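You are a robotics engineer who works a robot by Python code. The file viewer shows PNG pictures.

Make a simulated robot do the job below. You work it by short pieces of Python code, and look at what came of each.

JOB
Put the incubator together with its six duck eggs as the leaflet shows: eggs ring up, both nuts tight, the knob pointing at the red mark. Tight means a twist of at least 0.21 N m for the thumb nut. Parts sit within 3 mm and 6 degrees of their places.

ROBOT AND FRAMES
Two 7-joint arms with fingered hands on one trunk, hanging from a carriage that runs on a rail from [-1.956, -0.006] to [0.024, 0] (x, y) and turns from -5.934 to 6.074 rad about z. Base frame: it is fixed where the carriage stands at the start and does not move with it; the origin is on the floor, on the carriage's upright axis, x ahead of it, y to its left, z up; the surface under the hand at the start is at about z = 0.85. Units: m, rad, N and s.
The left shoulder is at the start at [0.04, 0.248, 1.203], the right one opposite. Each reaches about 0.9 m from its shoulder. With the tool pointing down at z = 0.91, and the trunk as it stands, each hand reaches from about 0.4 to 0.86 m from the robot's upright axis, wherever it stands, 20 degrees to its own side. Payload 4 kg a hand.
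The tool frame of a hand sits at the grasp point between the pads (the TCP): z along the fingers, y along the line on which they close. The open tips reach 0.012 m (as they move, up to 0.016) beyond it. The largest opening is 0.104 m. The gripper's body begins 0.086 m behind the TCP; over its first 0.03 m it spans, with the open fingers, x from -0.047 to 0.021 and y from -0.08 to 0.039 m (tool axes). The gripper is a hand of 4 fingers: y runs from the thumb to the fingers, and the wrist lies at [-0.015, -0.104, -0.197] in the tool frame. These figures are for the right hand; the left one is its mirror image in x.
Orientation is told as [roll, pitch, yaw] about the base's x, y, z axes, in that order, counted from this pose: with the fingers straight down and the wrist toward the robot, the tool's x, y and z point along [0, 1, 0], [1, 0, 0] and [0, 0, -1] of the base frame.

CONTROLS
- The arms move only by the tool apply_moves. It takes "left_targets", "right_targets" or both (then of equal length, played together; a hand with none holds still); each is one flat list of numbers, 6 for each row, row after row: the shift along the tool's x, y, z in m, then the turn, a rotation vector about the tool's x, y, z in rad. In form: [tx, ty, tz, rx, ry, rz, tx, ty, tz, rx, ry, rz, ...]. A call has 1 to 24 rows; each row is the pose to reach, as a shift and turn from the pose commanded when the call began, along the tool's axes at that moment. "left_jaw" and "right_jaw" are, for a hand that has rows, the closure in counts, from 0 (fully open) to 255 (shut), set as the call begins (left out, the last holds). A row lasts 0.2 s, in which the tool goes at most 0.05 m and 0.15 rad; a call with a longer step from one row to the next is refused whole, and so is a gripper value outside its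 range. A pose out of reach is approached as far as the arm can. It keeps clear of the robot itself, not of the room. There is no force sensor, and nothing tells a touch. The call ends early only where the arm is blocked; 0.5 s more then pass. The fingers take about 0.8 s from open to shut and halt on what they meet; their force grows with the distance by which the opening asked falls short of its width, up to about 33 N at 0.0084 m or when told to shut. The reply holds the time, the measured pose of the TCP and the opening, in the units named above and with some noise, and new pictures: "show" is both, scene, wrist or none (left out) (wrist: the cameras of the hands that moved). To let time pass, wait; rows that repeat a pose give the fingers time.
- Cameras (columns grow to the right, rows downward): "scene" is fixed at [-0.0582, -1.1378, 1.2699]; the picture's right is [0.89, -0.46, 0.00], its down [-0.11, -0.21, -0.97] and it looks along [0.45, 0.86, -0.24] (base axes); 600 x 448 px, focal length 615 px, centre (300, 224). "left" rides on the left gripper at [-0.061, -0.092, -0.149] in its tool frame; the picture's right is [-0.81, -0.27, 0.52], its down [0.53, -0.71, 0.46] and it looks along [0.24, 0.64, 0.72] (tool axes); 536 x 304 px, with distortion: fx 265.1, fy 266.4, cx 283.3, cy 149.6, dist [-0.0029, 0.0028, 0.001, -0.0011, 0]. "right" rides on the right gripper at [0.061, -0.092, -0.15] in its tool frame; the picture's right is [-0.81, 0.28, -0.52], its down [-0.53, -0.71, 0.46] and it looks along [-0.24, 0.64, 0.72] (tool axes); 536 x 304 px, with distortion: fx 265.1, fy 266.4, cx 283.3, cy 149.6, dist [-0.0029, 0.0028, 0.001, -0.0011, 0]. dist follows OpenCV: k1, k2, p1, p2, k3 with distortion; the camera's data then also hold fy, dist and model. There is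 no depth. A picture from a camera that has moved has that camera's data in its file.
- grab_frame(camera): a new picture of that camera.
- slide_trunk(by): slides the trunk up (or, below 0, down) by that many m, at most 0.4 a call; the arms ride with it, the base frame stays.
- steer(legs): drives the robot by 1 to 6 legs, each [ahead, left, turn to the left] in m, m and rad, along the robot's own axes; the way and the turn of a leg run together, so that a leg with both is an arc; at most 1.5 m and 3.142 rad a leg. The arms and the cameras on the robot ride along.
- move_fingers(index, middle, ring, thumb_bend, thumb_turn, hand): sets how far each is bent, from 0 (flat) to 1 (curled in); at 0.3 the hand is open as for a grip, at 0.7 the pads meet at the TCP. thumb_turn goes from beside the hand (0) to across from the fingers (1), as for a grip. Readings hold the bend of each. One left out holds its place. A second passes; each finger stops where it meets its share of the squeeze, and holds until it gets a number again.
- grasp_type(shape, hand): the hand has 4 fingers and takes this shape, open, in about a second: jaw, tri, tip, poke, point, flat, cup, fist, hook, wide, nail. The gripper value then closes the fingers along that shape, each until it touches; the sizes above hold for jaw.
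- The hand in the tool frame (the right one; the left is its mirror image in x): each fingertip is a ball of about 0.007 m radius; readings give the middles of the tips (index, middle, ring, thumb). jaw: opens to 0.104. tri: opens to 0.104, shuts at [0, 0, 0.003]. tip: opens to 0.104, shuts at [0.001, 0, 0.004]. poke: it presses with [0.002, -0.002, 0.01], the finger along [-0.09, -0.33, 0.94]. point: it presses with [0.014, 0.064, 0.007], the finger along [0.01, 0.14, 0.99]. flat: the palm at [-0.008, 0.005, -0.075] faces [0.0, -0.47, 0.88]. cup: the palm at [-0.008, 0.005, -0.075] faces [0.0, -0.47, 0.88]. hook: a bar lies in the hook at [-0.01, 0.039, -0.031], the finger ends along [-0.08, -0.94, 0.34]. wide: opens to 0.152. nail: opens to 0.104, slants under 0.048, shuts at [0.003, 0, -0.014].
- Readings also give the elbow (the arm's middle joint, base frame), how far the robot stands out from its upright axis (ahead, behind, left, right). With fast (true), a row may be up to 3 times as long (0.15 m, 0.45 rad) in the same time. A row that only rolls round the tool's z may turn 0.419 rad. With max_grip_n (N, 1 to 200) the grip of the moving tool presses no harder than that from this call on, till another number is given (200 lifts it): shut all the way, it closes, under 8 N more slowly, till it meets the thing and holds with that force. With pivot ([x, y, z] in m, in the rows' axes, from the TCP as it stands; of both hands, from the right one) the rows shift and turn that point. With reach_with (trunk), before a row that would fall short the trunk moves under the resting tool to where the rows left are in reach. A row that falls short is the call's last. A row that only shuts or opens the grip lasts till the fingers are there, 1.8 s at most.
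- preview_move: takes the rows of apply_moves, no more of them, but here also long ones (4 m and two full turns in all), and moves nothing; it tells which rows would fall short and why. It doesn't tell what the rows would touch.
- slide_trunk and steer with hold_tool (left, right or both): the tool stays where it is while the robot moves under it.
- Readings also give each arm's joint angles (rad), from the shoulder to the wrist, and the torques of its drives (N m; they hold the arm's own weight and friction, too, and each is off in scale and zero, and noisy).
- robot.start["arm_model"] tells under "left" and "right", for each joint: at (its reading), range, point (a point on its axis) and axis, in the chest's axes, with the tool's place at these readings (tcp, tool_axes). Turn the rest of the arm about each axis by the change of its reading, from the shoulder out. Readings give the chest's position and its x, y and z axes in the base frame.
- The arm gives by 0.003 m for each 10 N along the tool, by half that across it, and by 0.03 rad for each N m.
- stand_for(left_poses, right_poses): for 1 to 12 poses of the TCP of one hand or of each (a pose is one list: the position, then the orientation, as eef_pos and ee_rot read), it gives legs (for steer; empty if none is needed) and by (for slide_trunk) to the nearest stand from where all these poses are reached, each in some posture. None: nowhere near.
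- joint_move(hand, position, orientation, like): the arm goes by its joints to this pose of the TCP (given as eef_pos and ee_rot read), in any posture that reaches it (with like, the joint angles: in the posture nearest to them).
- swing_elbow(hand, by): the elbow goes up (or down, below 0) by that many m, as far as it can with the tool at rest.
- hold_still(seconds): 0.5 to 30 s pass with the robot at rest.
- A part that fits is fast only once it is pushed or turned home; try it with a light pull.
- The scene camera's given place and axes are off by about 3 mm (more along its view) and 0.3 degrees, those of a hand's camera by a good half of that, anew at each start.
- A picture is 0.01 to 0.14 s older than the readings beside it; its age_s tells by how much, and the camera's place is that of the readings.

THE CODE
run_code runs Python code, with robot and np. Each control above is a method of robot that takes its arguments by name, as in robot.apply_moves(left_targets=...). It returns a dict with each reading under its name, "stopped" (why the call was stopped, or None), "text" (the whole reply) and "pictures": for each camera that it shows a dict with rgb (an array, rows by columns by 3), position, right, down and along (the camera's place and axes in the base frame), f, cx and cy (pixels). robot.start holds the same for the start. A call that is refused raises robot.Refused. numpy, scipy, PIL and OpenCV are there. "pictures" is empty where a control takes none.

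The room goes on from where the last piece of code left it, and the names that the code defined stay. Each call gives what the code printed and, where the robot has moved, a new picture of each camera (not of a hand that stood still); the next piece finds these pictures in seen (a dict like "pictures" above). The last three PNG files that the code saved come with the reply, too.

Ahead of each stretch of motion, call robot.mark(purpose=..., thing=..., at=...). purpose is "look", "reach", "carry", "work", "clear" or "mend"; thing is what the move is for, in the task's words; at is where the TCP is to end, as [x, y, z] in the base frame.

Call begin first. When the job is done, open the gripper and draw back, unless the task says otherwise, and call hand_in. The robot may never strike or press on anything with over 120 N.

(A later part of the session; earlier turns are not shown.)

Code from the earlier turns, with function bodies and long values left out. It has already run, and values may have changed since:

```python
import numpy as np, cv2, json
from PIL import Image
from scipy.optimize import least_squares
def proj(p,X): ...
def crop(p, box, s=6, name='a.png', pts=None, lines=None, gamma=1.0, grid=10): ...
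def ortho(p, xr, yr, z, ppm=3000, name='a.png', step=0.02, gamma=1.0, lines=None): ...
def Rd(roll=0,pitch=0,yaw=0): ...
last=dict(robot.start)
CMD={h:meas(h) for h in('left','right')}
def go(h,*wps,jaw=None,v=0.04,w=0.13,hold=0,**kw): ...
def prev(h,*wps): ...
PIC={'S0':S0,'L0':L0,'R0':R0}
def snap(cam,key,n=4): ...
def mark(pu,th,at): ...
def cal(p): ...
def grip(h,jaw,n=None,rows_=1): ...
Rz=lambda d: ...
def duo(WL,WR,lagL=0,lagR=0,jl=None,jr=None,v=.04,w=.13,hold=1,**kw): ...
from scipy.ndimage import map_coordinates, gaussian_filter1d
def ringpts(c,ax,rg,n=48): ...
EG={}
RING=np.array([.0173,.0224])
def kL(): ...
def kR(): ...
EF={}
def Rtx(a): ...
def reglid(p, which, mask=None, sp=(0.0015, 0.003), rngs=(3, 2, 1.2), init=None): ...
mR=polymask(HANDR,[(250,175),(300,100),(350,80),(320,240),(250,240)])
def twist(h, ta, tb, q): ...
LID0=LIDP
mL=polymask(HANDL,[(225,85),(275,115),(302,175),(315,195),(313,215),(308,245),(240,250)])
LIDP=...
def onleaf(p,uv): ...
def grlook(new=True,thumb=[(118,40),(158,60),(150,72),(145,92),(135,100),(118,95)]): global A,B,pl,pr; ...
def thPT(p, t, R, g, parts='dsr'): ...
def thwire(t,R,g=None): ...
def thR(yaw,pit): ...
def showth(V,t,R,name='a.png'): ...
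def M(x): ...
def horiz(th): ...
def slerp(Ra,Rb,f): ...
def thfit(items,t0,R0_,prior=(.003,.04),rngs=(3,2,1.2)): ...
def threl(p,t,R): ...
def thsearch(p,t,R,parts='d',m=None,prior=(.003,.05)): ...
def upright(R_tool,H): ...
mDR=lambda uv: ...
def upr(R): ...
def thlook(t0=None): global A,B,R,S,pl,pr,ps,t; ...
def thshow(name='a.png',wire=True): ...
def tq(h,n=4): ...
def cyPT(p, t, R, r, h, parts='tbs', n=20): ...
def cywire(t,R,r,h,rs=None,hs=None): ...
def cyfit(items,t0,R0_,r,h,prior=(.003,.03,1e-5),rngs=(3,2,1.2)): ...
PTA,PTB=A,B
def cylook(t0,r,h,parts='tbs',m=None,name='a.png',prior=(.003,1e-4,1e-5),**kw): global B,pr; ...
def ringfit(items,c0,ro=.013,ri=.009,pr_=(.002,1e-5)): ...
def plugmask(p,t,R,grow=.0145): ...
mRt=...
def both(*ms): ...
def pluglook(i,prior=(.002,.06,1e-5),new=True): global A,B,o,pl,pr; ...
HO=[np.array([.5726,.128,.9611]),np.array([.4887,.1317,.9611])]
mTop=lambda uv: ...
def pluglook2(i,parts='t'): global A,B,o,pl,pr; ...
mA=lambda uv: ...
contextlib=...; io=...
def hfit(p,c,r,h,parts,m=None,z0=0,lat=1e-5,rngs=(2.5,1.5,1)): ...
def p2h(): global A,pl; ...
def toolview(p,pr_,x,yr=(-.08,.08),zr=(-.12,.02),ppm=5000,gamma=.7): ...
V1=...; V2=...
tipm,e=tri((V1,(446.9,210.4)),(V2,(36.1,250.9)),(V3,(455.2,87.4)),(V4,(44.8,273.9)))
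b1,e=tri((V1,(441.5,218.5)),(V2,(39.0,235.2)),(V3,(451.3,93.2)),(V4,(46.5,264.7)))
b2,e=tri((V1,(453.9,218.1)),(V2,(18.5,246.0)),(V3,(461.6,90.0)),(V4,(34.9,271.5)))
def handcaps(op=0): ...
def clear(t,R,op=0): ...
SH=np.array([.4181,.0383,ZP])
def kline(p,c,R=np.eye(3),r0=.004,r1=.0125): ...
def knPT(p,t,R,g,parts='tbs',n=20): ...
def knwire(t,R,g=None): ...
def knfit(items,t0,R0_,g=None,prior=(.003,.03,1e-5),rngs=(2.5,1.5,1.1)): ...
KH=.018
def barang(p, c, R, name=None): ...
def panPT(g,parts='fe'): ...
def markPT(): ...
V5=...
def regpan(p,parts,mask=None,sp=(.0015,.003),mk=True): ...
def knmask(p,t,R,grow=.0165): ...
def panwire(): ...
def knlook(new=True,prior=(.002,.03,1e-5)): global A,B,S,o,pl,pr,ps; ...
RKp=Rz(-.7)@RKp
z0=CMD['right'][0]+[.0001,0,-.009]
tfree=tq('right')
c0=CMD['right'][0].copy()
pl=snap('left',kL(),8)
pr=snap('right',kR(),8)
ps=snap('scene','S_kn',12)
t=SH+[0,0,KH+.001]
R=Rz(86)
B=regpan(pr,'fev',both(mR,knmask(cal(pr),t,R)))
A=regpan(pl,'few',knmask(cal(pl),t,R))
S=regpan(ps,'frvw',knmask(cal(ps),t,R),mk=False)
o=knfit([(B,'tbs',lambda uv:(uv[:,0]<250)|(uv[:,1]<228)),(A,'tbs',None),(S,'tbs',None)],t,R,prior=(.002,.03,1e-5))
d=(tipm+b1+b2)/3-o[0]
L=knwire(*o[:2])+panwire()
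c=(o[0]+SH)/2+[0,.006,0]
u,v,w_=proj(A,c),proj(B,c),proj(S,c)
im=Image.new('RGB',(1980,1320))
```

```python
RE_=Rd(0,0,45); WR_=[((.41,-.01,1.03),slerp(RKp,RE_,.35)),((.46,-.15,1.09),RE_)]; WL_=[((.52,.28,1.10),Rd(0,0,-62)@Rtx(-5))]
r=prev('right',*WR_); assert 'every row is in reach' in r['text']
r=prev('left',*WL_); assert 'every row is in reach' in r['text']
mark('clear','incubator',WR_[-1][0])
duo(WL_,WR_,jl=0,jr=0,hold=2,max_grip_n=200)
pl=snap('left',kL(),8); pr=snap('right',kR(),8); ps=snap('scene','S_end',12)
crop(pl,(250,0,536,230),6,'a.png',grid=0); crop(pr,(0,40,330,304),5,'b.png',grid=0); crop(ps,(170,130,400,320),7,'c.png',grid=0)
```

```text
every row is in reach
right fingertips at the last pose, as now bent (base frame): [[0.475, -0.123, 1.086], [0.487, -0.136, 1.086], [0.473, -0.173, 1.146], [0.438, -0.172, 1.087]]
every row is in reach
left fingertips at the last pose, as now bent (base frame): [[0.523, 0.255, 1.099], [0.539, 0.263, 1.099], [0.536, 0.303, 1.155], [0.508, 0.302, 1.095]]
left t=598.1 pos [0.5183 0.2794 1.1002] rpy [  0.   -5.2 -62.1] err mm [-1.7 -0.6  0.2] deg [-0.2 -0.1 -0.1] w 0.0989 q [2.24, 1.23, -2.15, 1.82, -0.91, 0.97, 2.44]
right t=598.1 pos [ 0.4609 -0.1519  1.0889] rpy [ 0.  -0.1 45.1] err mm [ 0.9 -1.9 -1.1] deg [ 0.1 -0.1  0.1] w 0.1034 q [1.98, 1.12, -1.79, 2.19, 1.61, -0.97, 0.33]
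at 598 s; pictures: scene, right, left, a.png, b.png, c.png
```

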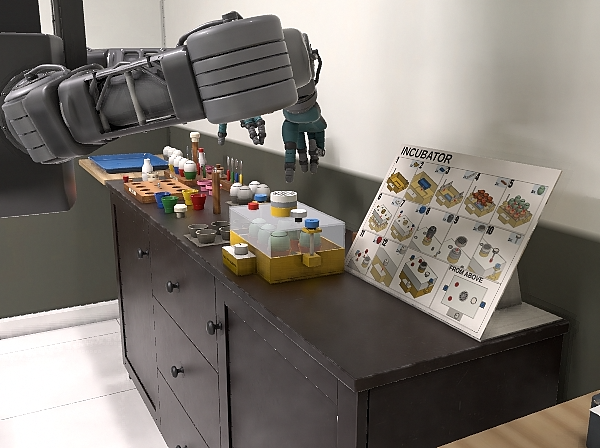

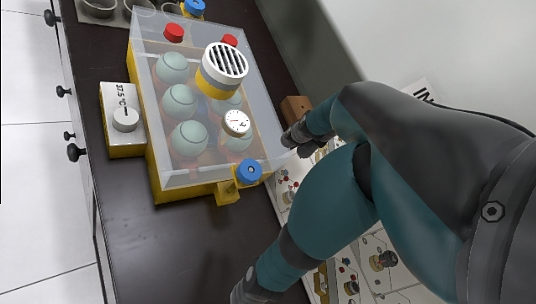

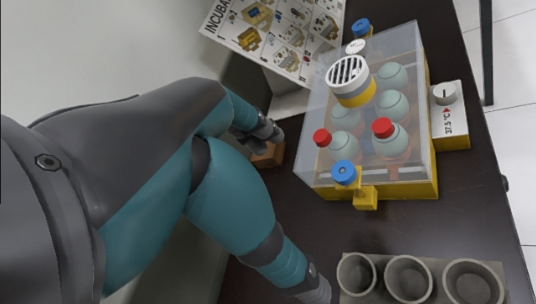

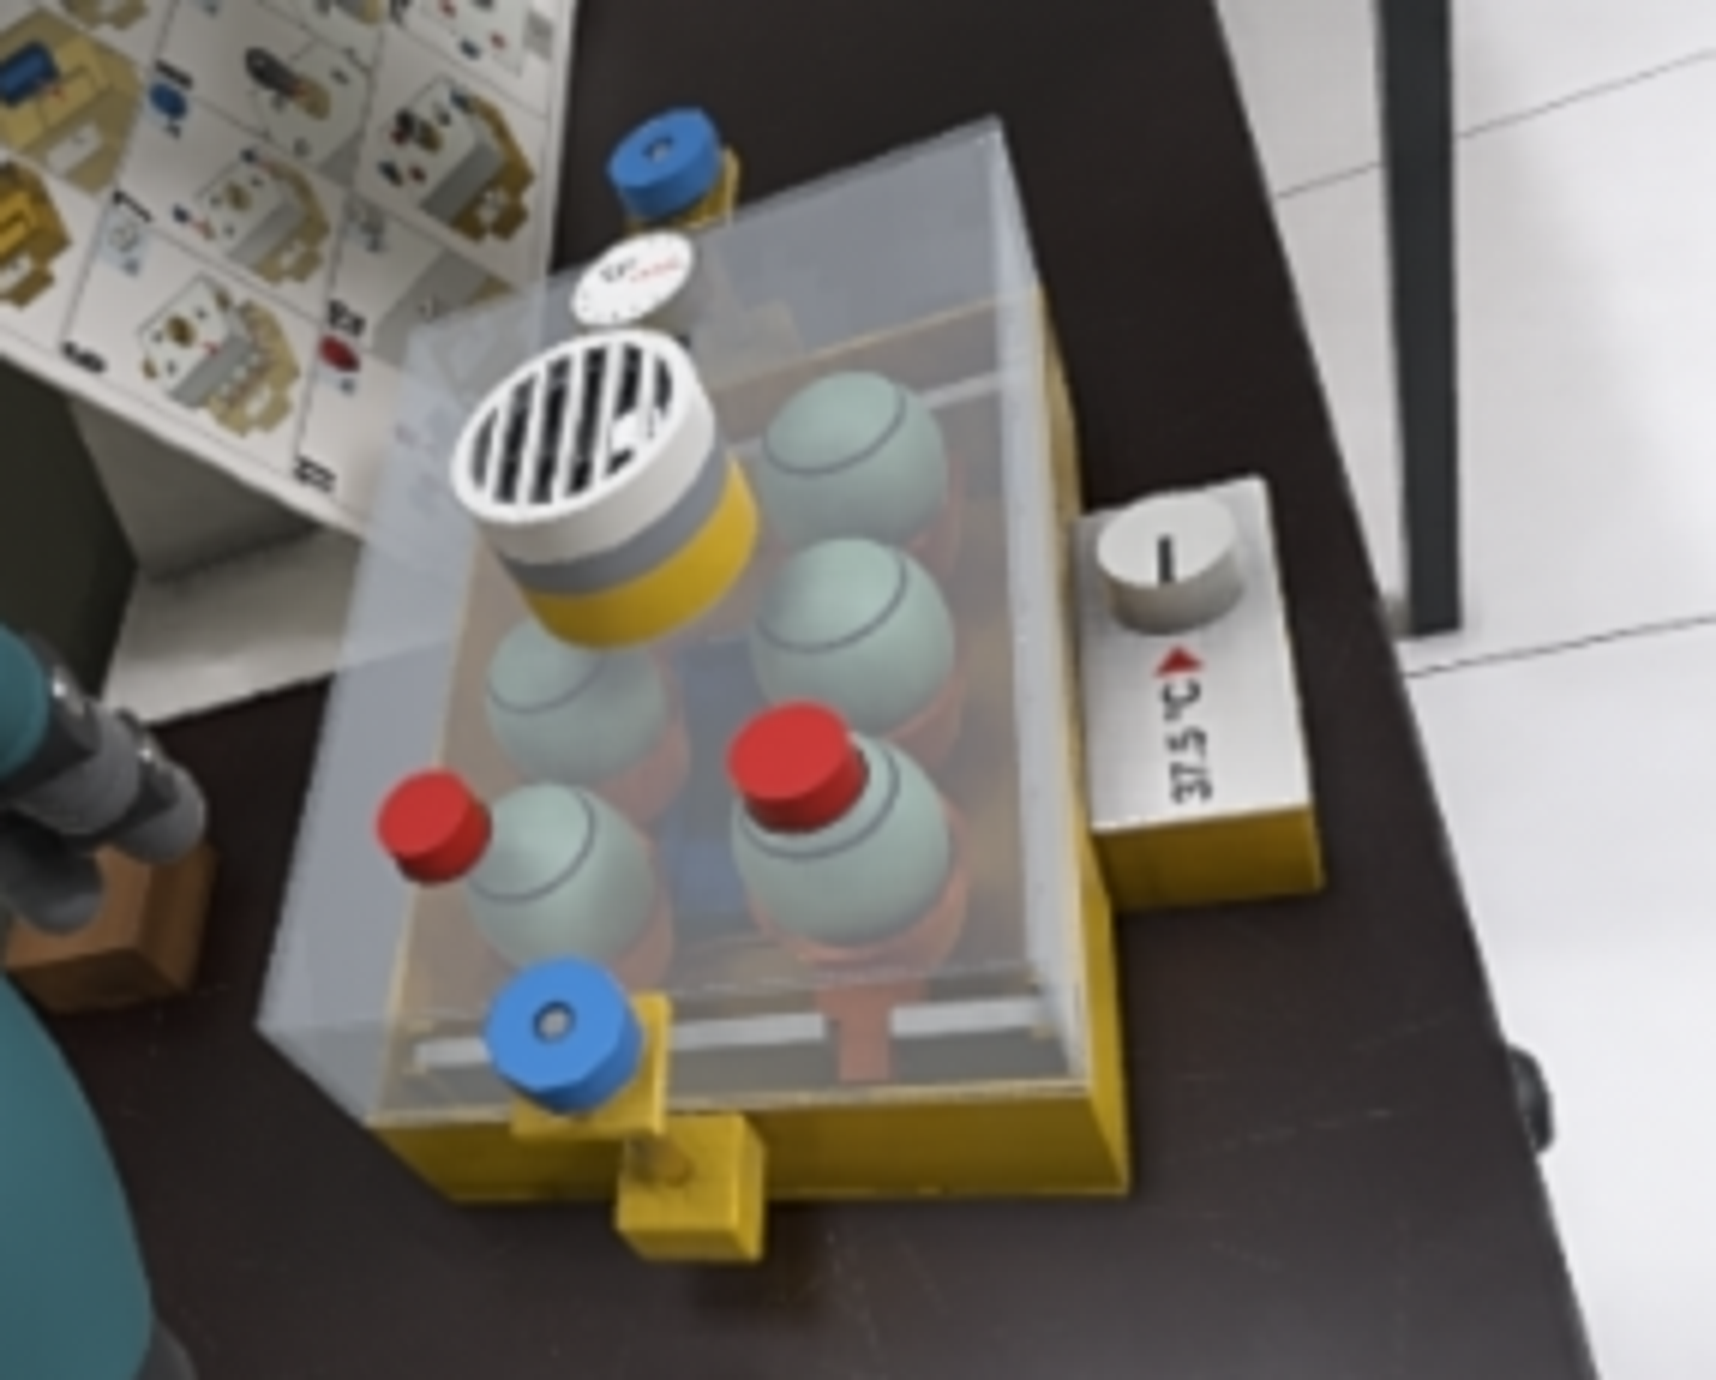

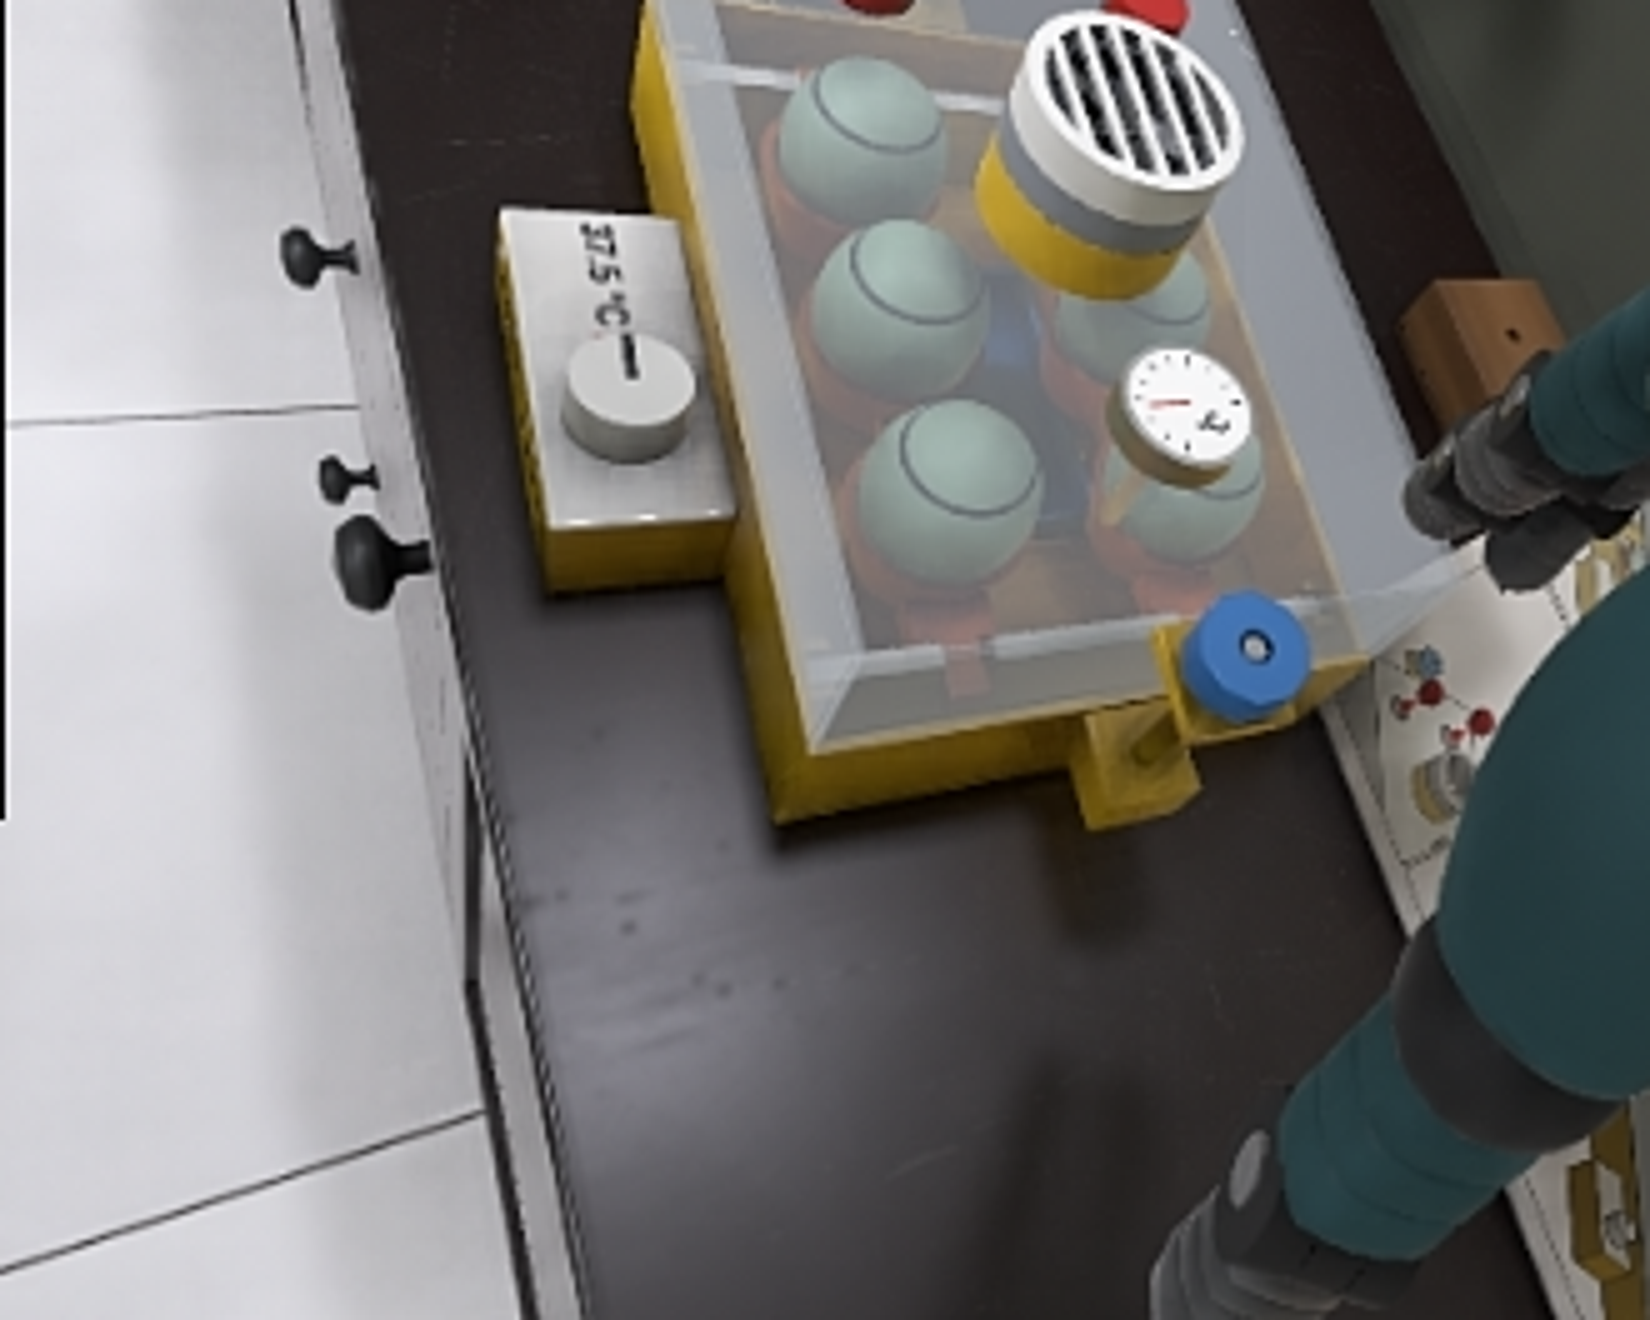

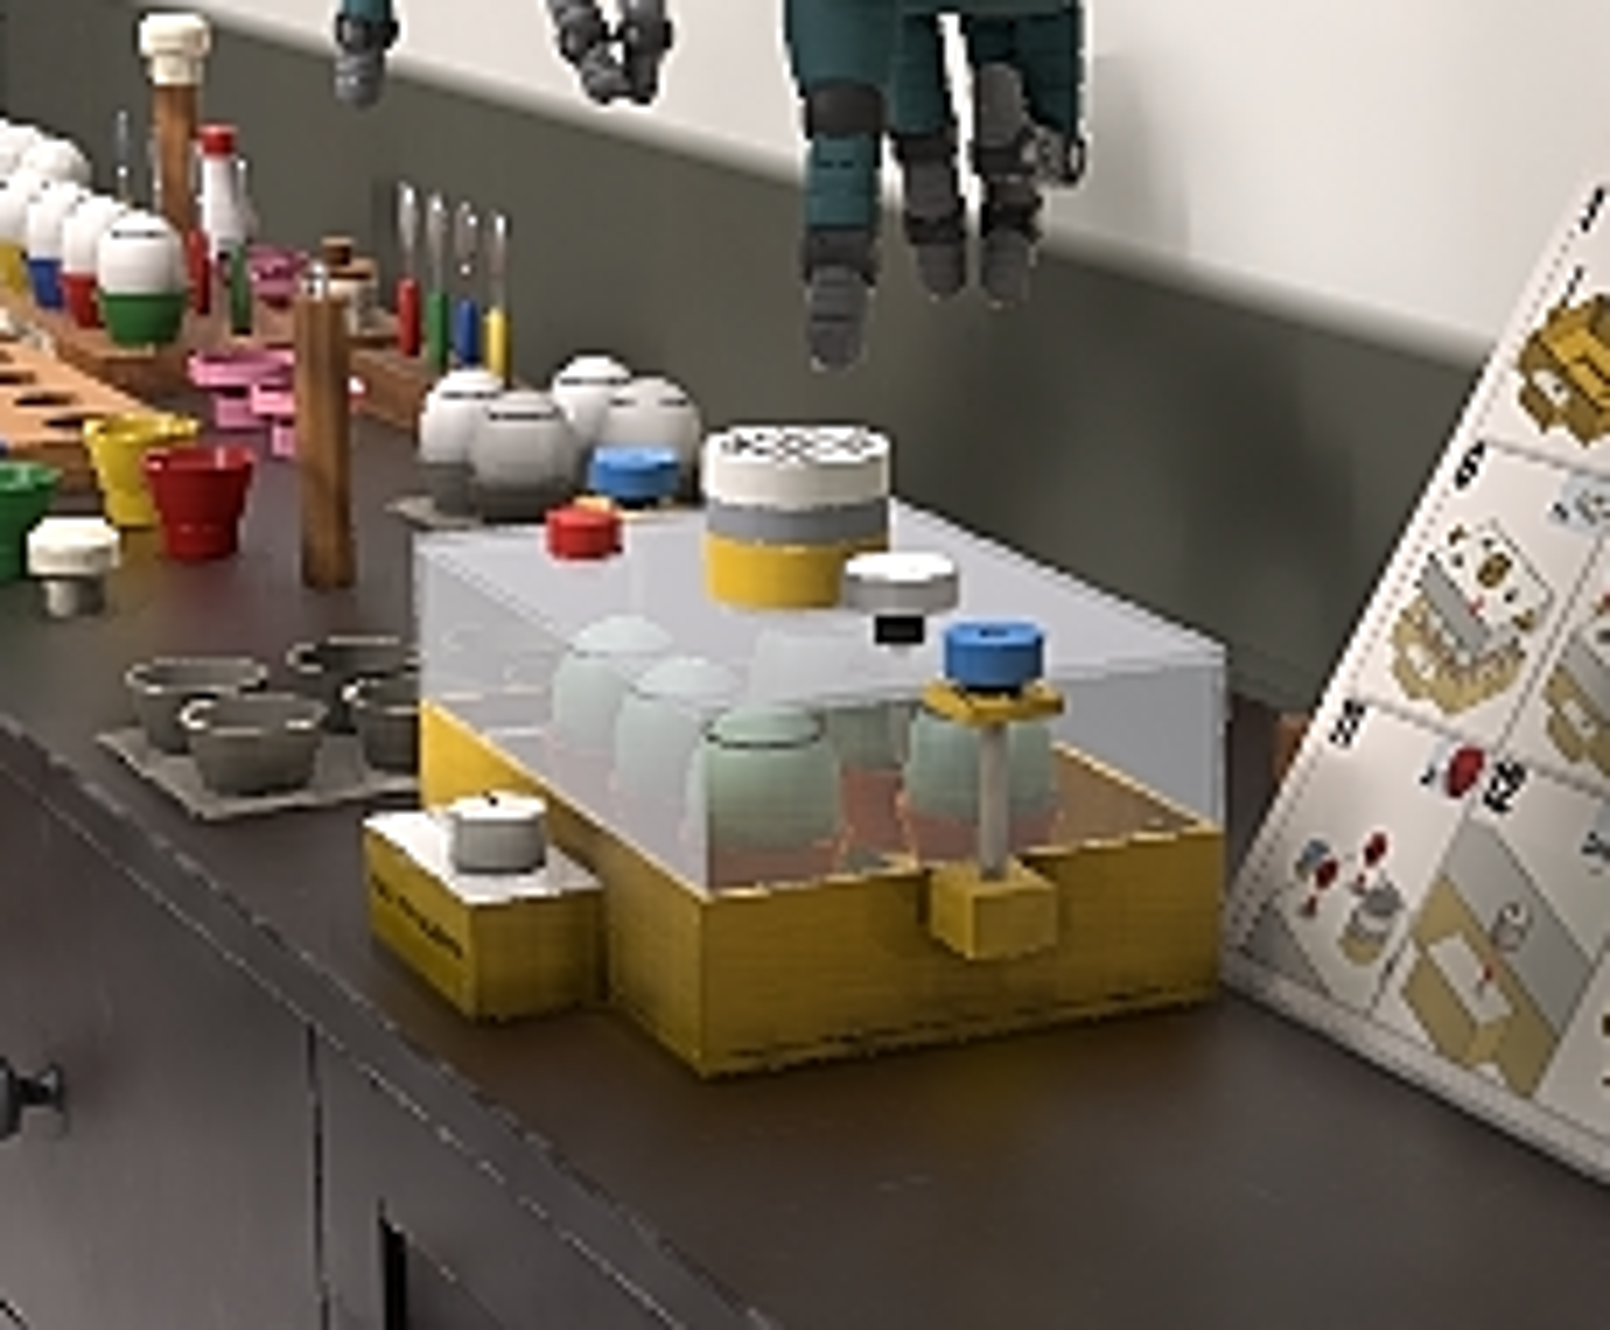

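```python
with contextlib.redirect_stdout(io.StringIO()):
    A=reglid(pl,['F','N','Lt','R'],mask=lambda uv:uv[:,0]>296); B=reglid(pr,['F','R','Rb','Lt'],mask=lambda uv:uv[:,0]<278)
print(RING,EG if not hasattr(EG,'shape') else EG.round(4))
for i in (0,1):
    with contextlib.redirect_stdout(io.StringIO()): q=cyfit([(A,'tbs',None),(B,'tbs',(lambda uv:uv[:,1]<42) if i==0 else None)],HO[i]+[0,0,.012],np.eye(3),.012,.012,prior=(.002,.03,1e-5))
    print('plug',i,((q[0]-HO[i])*1000).round(1),q[1][:,2].round(3))
im=Image.new('RGB',(1500,900))
im.paste(ortho(B,(.49,.565),(.015,.09),1.0068,9000,None,.01,lines=[[np.array([.5268,.0518,1.0068])+LIDP[1]@np.array([x,s*.035,0]) for s in (-1,1)] for x in (-.009,0,.009)]),(0,0))
im.paste(ortho(A,(.49,.565),(.015,.09),1.0068,9000,None,.01,lines=[[np.array([.5268,.0518,1.0068])+LIDP[1]@np.array([x,s*.035,0]) for s in (-1,1)] for x in (-.009,0,.009)]),(750,0)); im.save('a.png')
s0=robot.start['pictures']['scene']['rgb']
im=Image.new('RGB',(1500,1500)); im.paste(Image.fromarray(s0[120:370,70:570]).resize((1500,750),Image.BICUBIC),(0,0)); im.paste(Image.fromarray(ps['rgb'][120:370,70:570]).resize((1500,750),Image.BICUBIC),(0,750)); im.save('b.png')
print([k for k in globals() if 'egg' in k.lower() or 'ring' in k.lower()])
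```

```text
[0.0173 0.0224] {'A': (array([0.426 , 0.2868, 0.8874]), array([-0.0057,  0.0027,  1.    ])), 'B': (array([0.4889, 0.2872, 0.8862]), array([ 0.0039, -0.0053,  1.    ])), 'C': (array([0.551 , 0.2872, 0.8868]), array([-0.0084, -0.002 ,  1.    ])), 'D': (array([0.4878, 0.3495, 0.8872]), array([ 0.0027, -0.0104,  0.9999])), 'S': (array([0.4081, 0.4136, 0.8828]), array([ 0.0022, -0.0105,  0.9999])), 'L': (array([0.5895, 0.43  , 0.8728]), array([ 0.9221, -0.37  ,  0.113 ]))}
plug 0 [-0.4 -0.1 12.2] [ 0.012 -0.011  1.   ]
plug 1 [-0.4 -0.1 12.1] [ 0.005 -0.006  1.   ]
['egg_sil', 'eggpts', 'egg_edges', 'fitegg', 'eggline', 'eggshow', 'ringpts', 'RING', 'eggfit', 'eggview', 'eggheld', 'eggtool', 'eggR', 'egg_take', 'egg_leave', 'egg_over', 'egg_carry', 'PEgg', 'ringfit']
at 598 s; pictures: a.png, b.png
```

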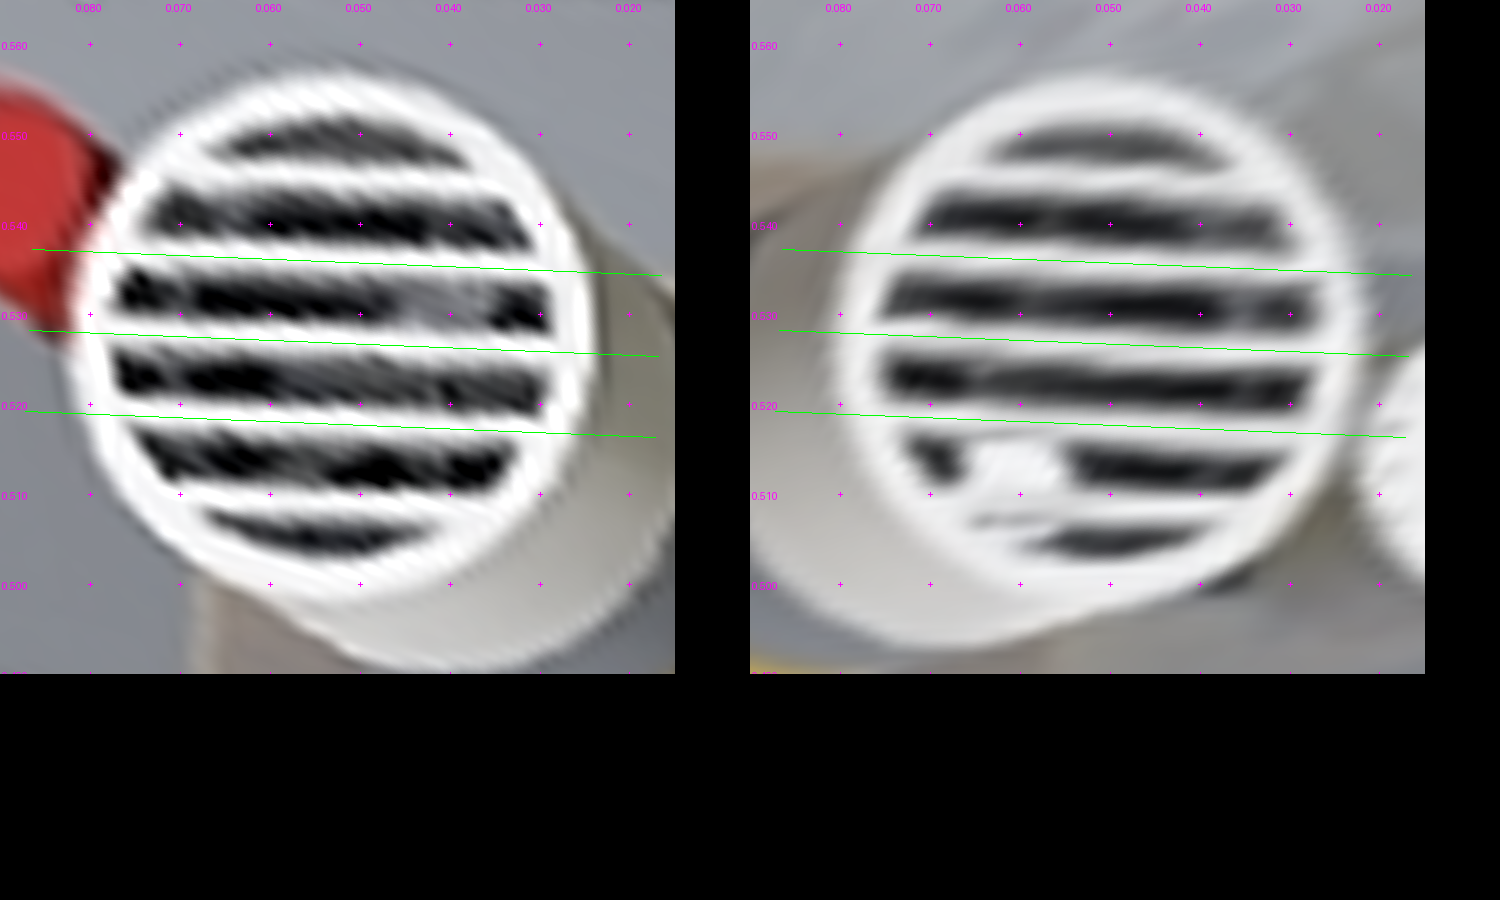

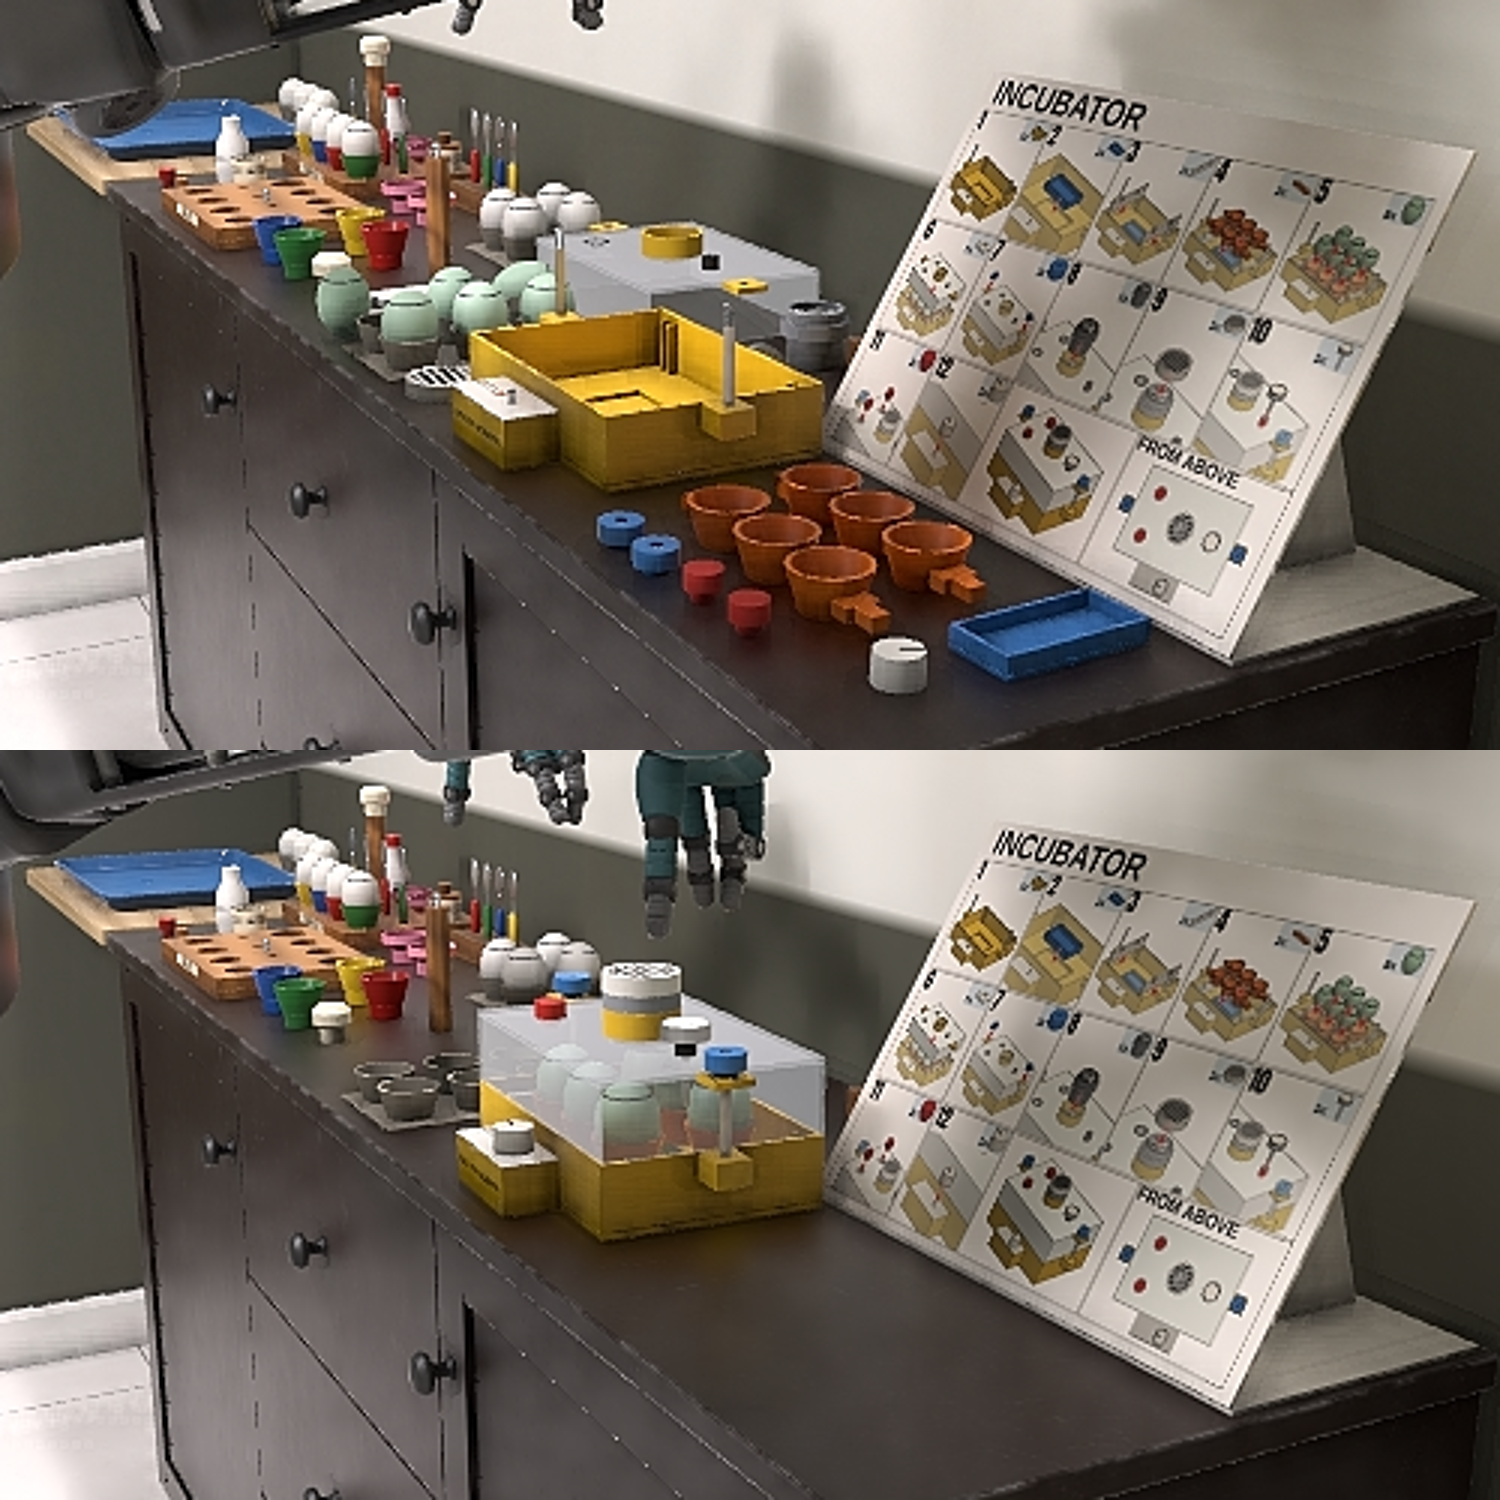

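```python
print({k:(np.round(v[0],4),np.round(v[1],3)) for k,v in EF.items()} if isinstance(EF,dict) else EF); print(LID0)
def darkring(p,c,a,mask=None,rng=2.5):
    a=a/np.linalg.norm(a); e1=np.cross(a,[1.,0,0]); e1/=np.linalg.norm(e1); e2=np.cross(a,e1); th=np.linspace(0,2*np.pi,48,endpoint=False)
    N=np.outer(np.cos(th),e1)+np.outer(np.sin(th),e2); P_=c+a*RING[1]+N*RING[0]; T_=np.cross(a,N)
    v=np.array(p['position'])-P_; v/=np.linalg.norm(v,axis=1)[:,None]; nn=N*.8+a*.6; ok=(nn*v).sum(1)>.3
    uv=proj(p,P_); t=proj(p,P_+T_*1e-4)-uv; t/=np.linalg.norm(t,axis=1)[:,None]; n=np.c_[-t[:,1],t[:,0]]
    s=np.arange(-rng-2,rng+2.01,.25); G=uv[:,None]+s[None,:,None]*n[:,None]; g=map_coordinates(p['rgb'][...,1].astype(float),[G[...,1],G[...,0]],order=3,mode='nearest')
    d=gaussian_filter1d(g,2.5,axis=1,order=2); d[:,np.abs(s)>rng]=0; i=d.argmax(1); k=np.arange(48)
    col=p['rgb'][np.clip(uv[:,1].round().astype(int),0,303),np.clip(uv[:,0].round().astype(int),0,535)].astype(float)
    lo,hi=g[k,np.clip(i-7,0,len(s)-1)],g[k,np.clip(i+7,0,len(s)-1)]
    ok&=(np.minimum(lo,hi)-g[k,i]>6)&(np.abs(lo-hi)<25)&(uv[:,0]>3)&(uv[:,0]<532)&(uv[:,1]>3)&(uv[:,1]<300)
    if mask is not None: ok&=mask(uv)
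    return ok,uv+s[i][:,None]*n,n,th
```

```text
{(0, -1): (array([ 0.4854, -0.0069,  0.9121]), array([-0.003, -0.013,  1.   ])), (0, 0): (array([0.4846, 0.0531, 0.9128]), array([0.029, 0.008, 1.   ])), (0, 1): (array([0.4863, 0.1127, 0.9133]), array([-0.026,  0.021,  0.999])), (1, -1): (array([ 0.5575, -0.007 ,  0.9122]), array([ 0., -0.,  1.])), (1, 0): (array([0.5589, 0.0542, 0.912 ]), array([-0.008, -0.005,  1.   ])), (1, 1): (array([0.5566, 0.1143, 0.9128]), array([ 0.006, -0.004,  1.   ]))}
(array([0.5229, 0.052 , 0.9058]), array([[ 1.    , -0.0004, -0.0017],
       [ 0.0004,  1.    ,  0.0001],
       [ 0.0017, -0.0001,  1.    ]]))
at 598 s; pictures: none, as the robot has not moved
```

```python
VS=[A,B,V1,V2,V5,PTB]
with contextlib.redirect_stdout(io.StringIO()):
    VS+=[reglid(PIC[k],['F','R','g','p'],mask=mR) for k in ('R138','R139')]+[reglid(PIC['R153'],['F','Lt','p'],mask=mRt)]
ms=[mL if p['cam']=='left' else mR for p in VS]; EE={}
for key,(c,a) in EF.items():
    c=LIDP[0]+LIDP[1]@(LID0[1].T@(c-LID0[0])); a0=LIDP[1]@(LID0[1].T@a); x0=np.r_[c,a0[:2]]; x=x0.copy()
    for rng in (2.5,1.5,1.2):
        D=[darkring(p,x[:3],np.r_[x[3:],1.],m,rng) for p,m in zip(VS,ms)]
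        def f(x):
            a=np.r_[x[3:],1.]; a/=np.linalg.norm(a); e1=np.cross(a,[1.,0,0]); e1/=np.linalg.norm(e1); e2=np.cross(a,e1); o=[]
            for p,(ok,uv,n,th) in zip(VS,D):
                if ok.sum()<12: continue
                P_=x[:3]+a*RING[1]+(np.outer(np.cos(th),e1)+np.outer(np.sin(th),e2))*RING[0]; o.append(((proj(p,P_)-uv)*n).sum(1)[ok])
            r=np.concatenate(o)/.5; return np.r_[np.sign(r)*np.sqrt(np.log1p(r**2)),(x-x0)/[.002,.002,.002,.1,.1]]
        s=least_squares(f,x,x_scale=[.001]*3+[.03]*2); x=s.x
    EE[key]=x; print(key,'n',[int(d[0].sum()) for d in D],'moved mm',((x[:3]-c)*1000).round(1),'tilt deg',np.degrees(np.hypot(*x[3:])).round(1),'was',np.degrees(np.hypot(*a0[:2])).round(1),'sd',np.degrees(np.sqrt(np.diag(np.linalg.inv(s.jac.T@s.jac)))[3:]).round(1))
L=[list(ringpts(x[:3],np.r_[x[3:],1.]/np.linalg.norm(np.r_[x[3:],1.]),RING)[0]) for x in EE.values()]
crop(PTB,(40,90,300,304),6,'a.png',lines=L,grid=0)
```

```text
(0, -1) n [25, 26, 25, 26, 12, 37, 48, 34, 0] moved mm [-0.4 -0.6 -1.2] tilt deg 0.4 was 0.8 sd [0.7 0.7]
(0, 0) n [24, 25, 26, 24, 0, 31, 33, 31, 0] moved mm [ 0.5 -0.6 -1.9] tilt deg 0.8 was 1.8 sd [0.9 0.8]
(0, 1) n [23, 24, 22, 14, 24, 26, 33, 29, 12] moved mm [-0.2 -0.9 -2.4] tilt deg 1.6 was 1.8 sd [0.7 0.7]
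(1, -1) n [0, 14, 3, 13, 1, 14, 26, 20, 0] moved mm [-1.  -0.5 -1.2] tilt deg 1.7 was 0.1 sd [1.9 1.3]
(1, 0) n [18, 13, 0, 0, 11, 5, 0, 2, 12] moved mm [-0.6 -0.8 -0.5] tilt deg 1.1 was 0.5 sd [1.6 1.4]
(1, 1) n [24, 1, 0, 11, 24, 14, 11, 13, 25] moved mm [-0.4 -1.1 -1.6] tilt deg 2.5 was 0.5 sd [1.5 1.4]
at 598 s; pictures: a.png
```

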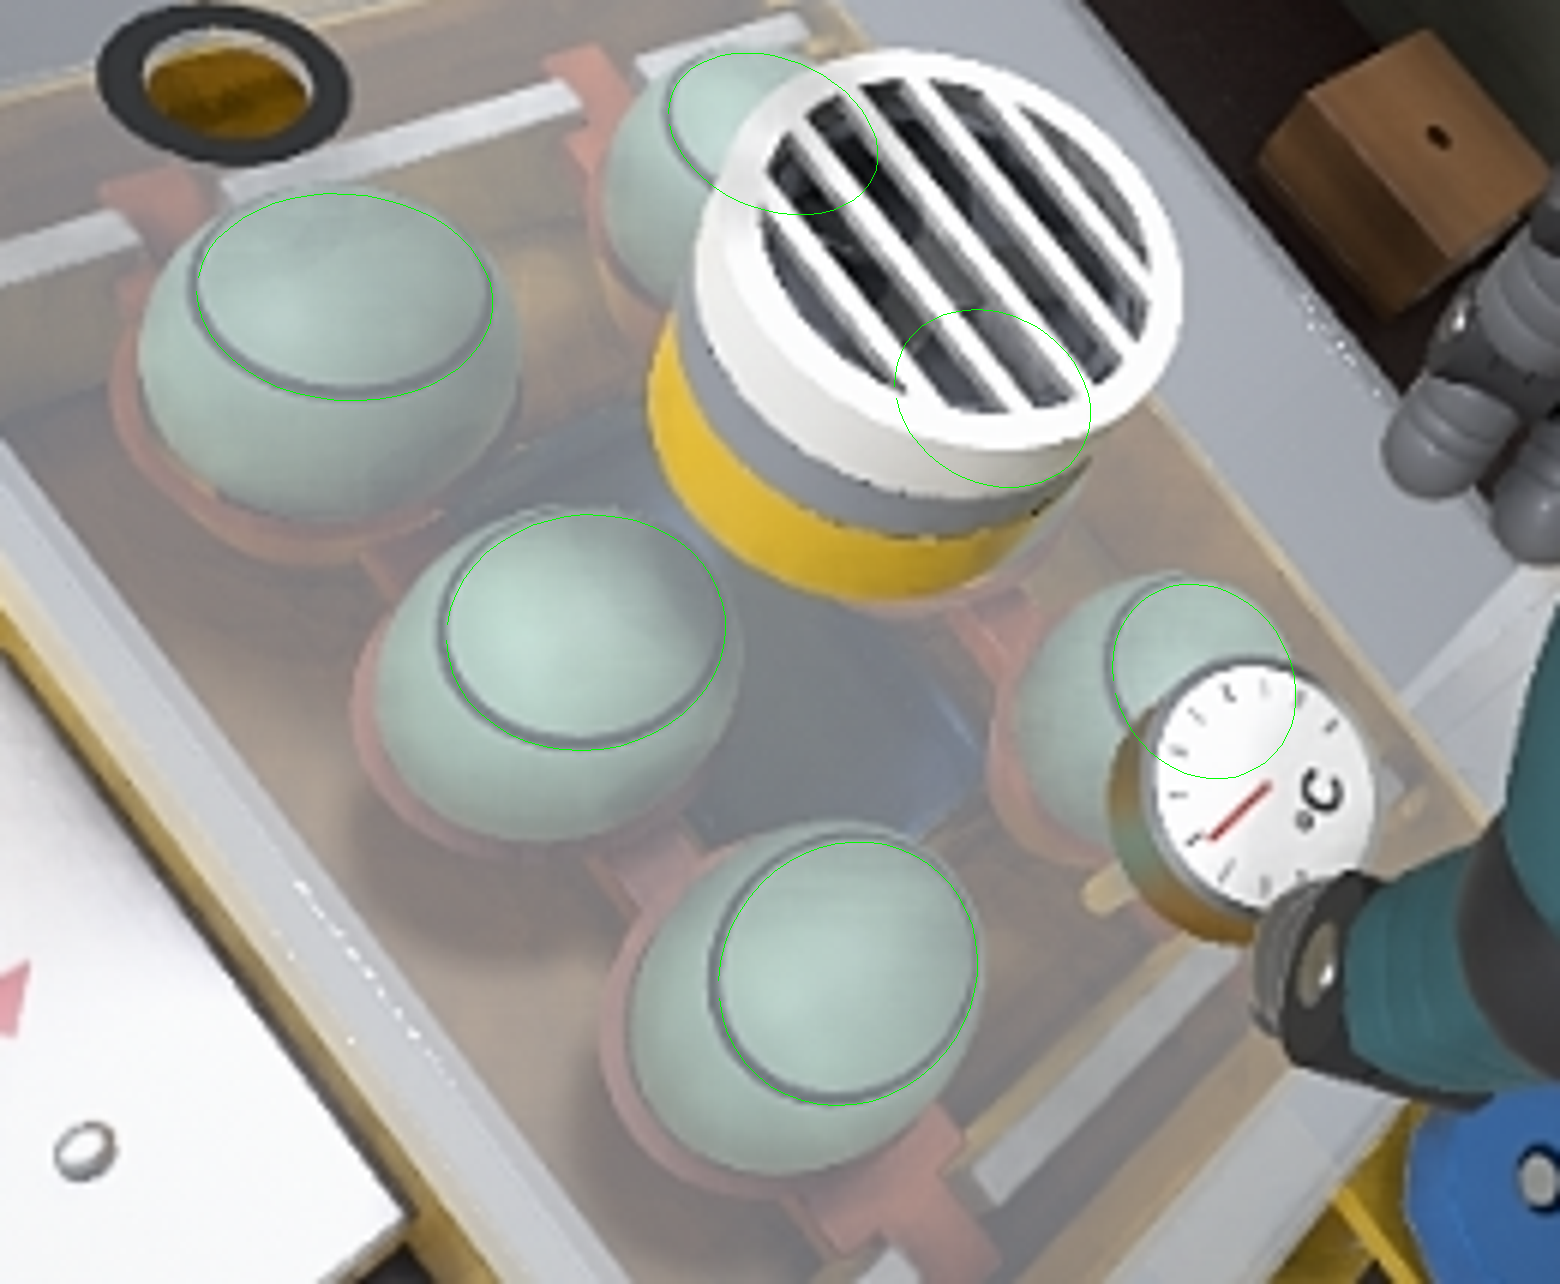

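Request:
hand_in()

```text
Handed in.
```

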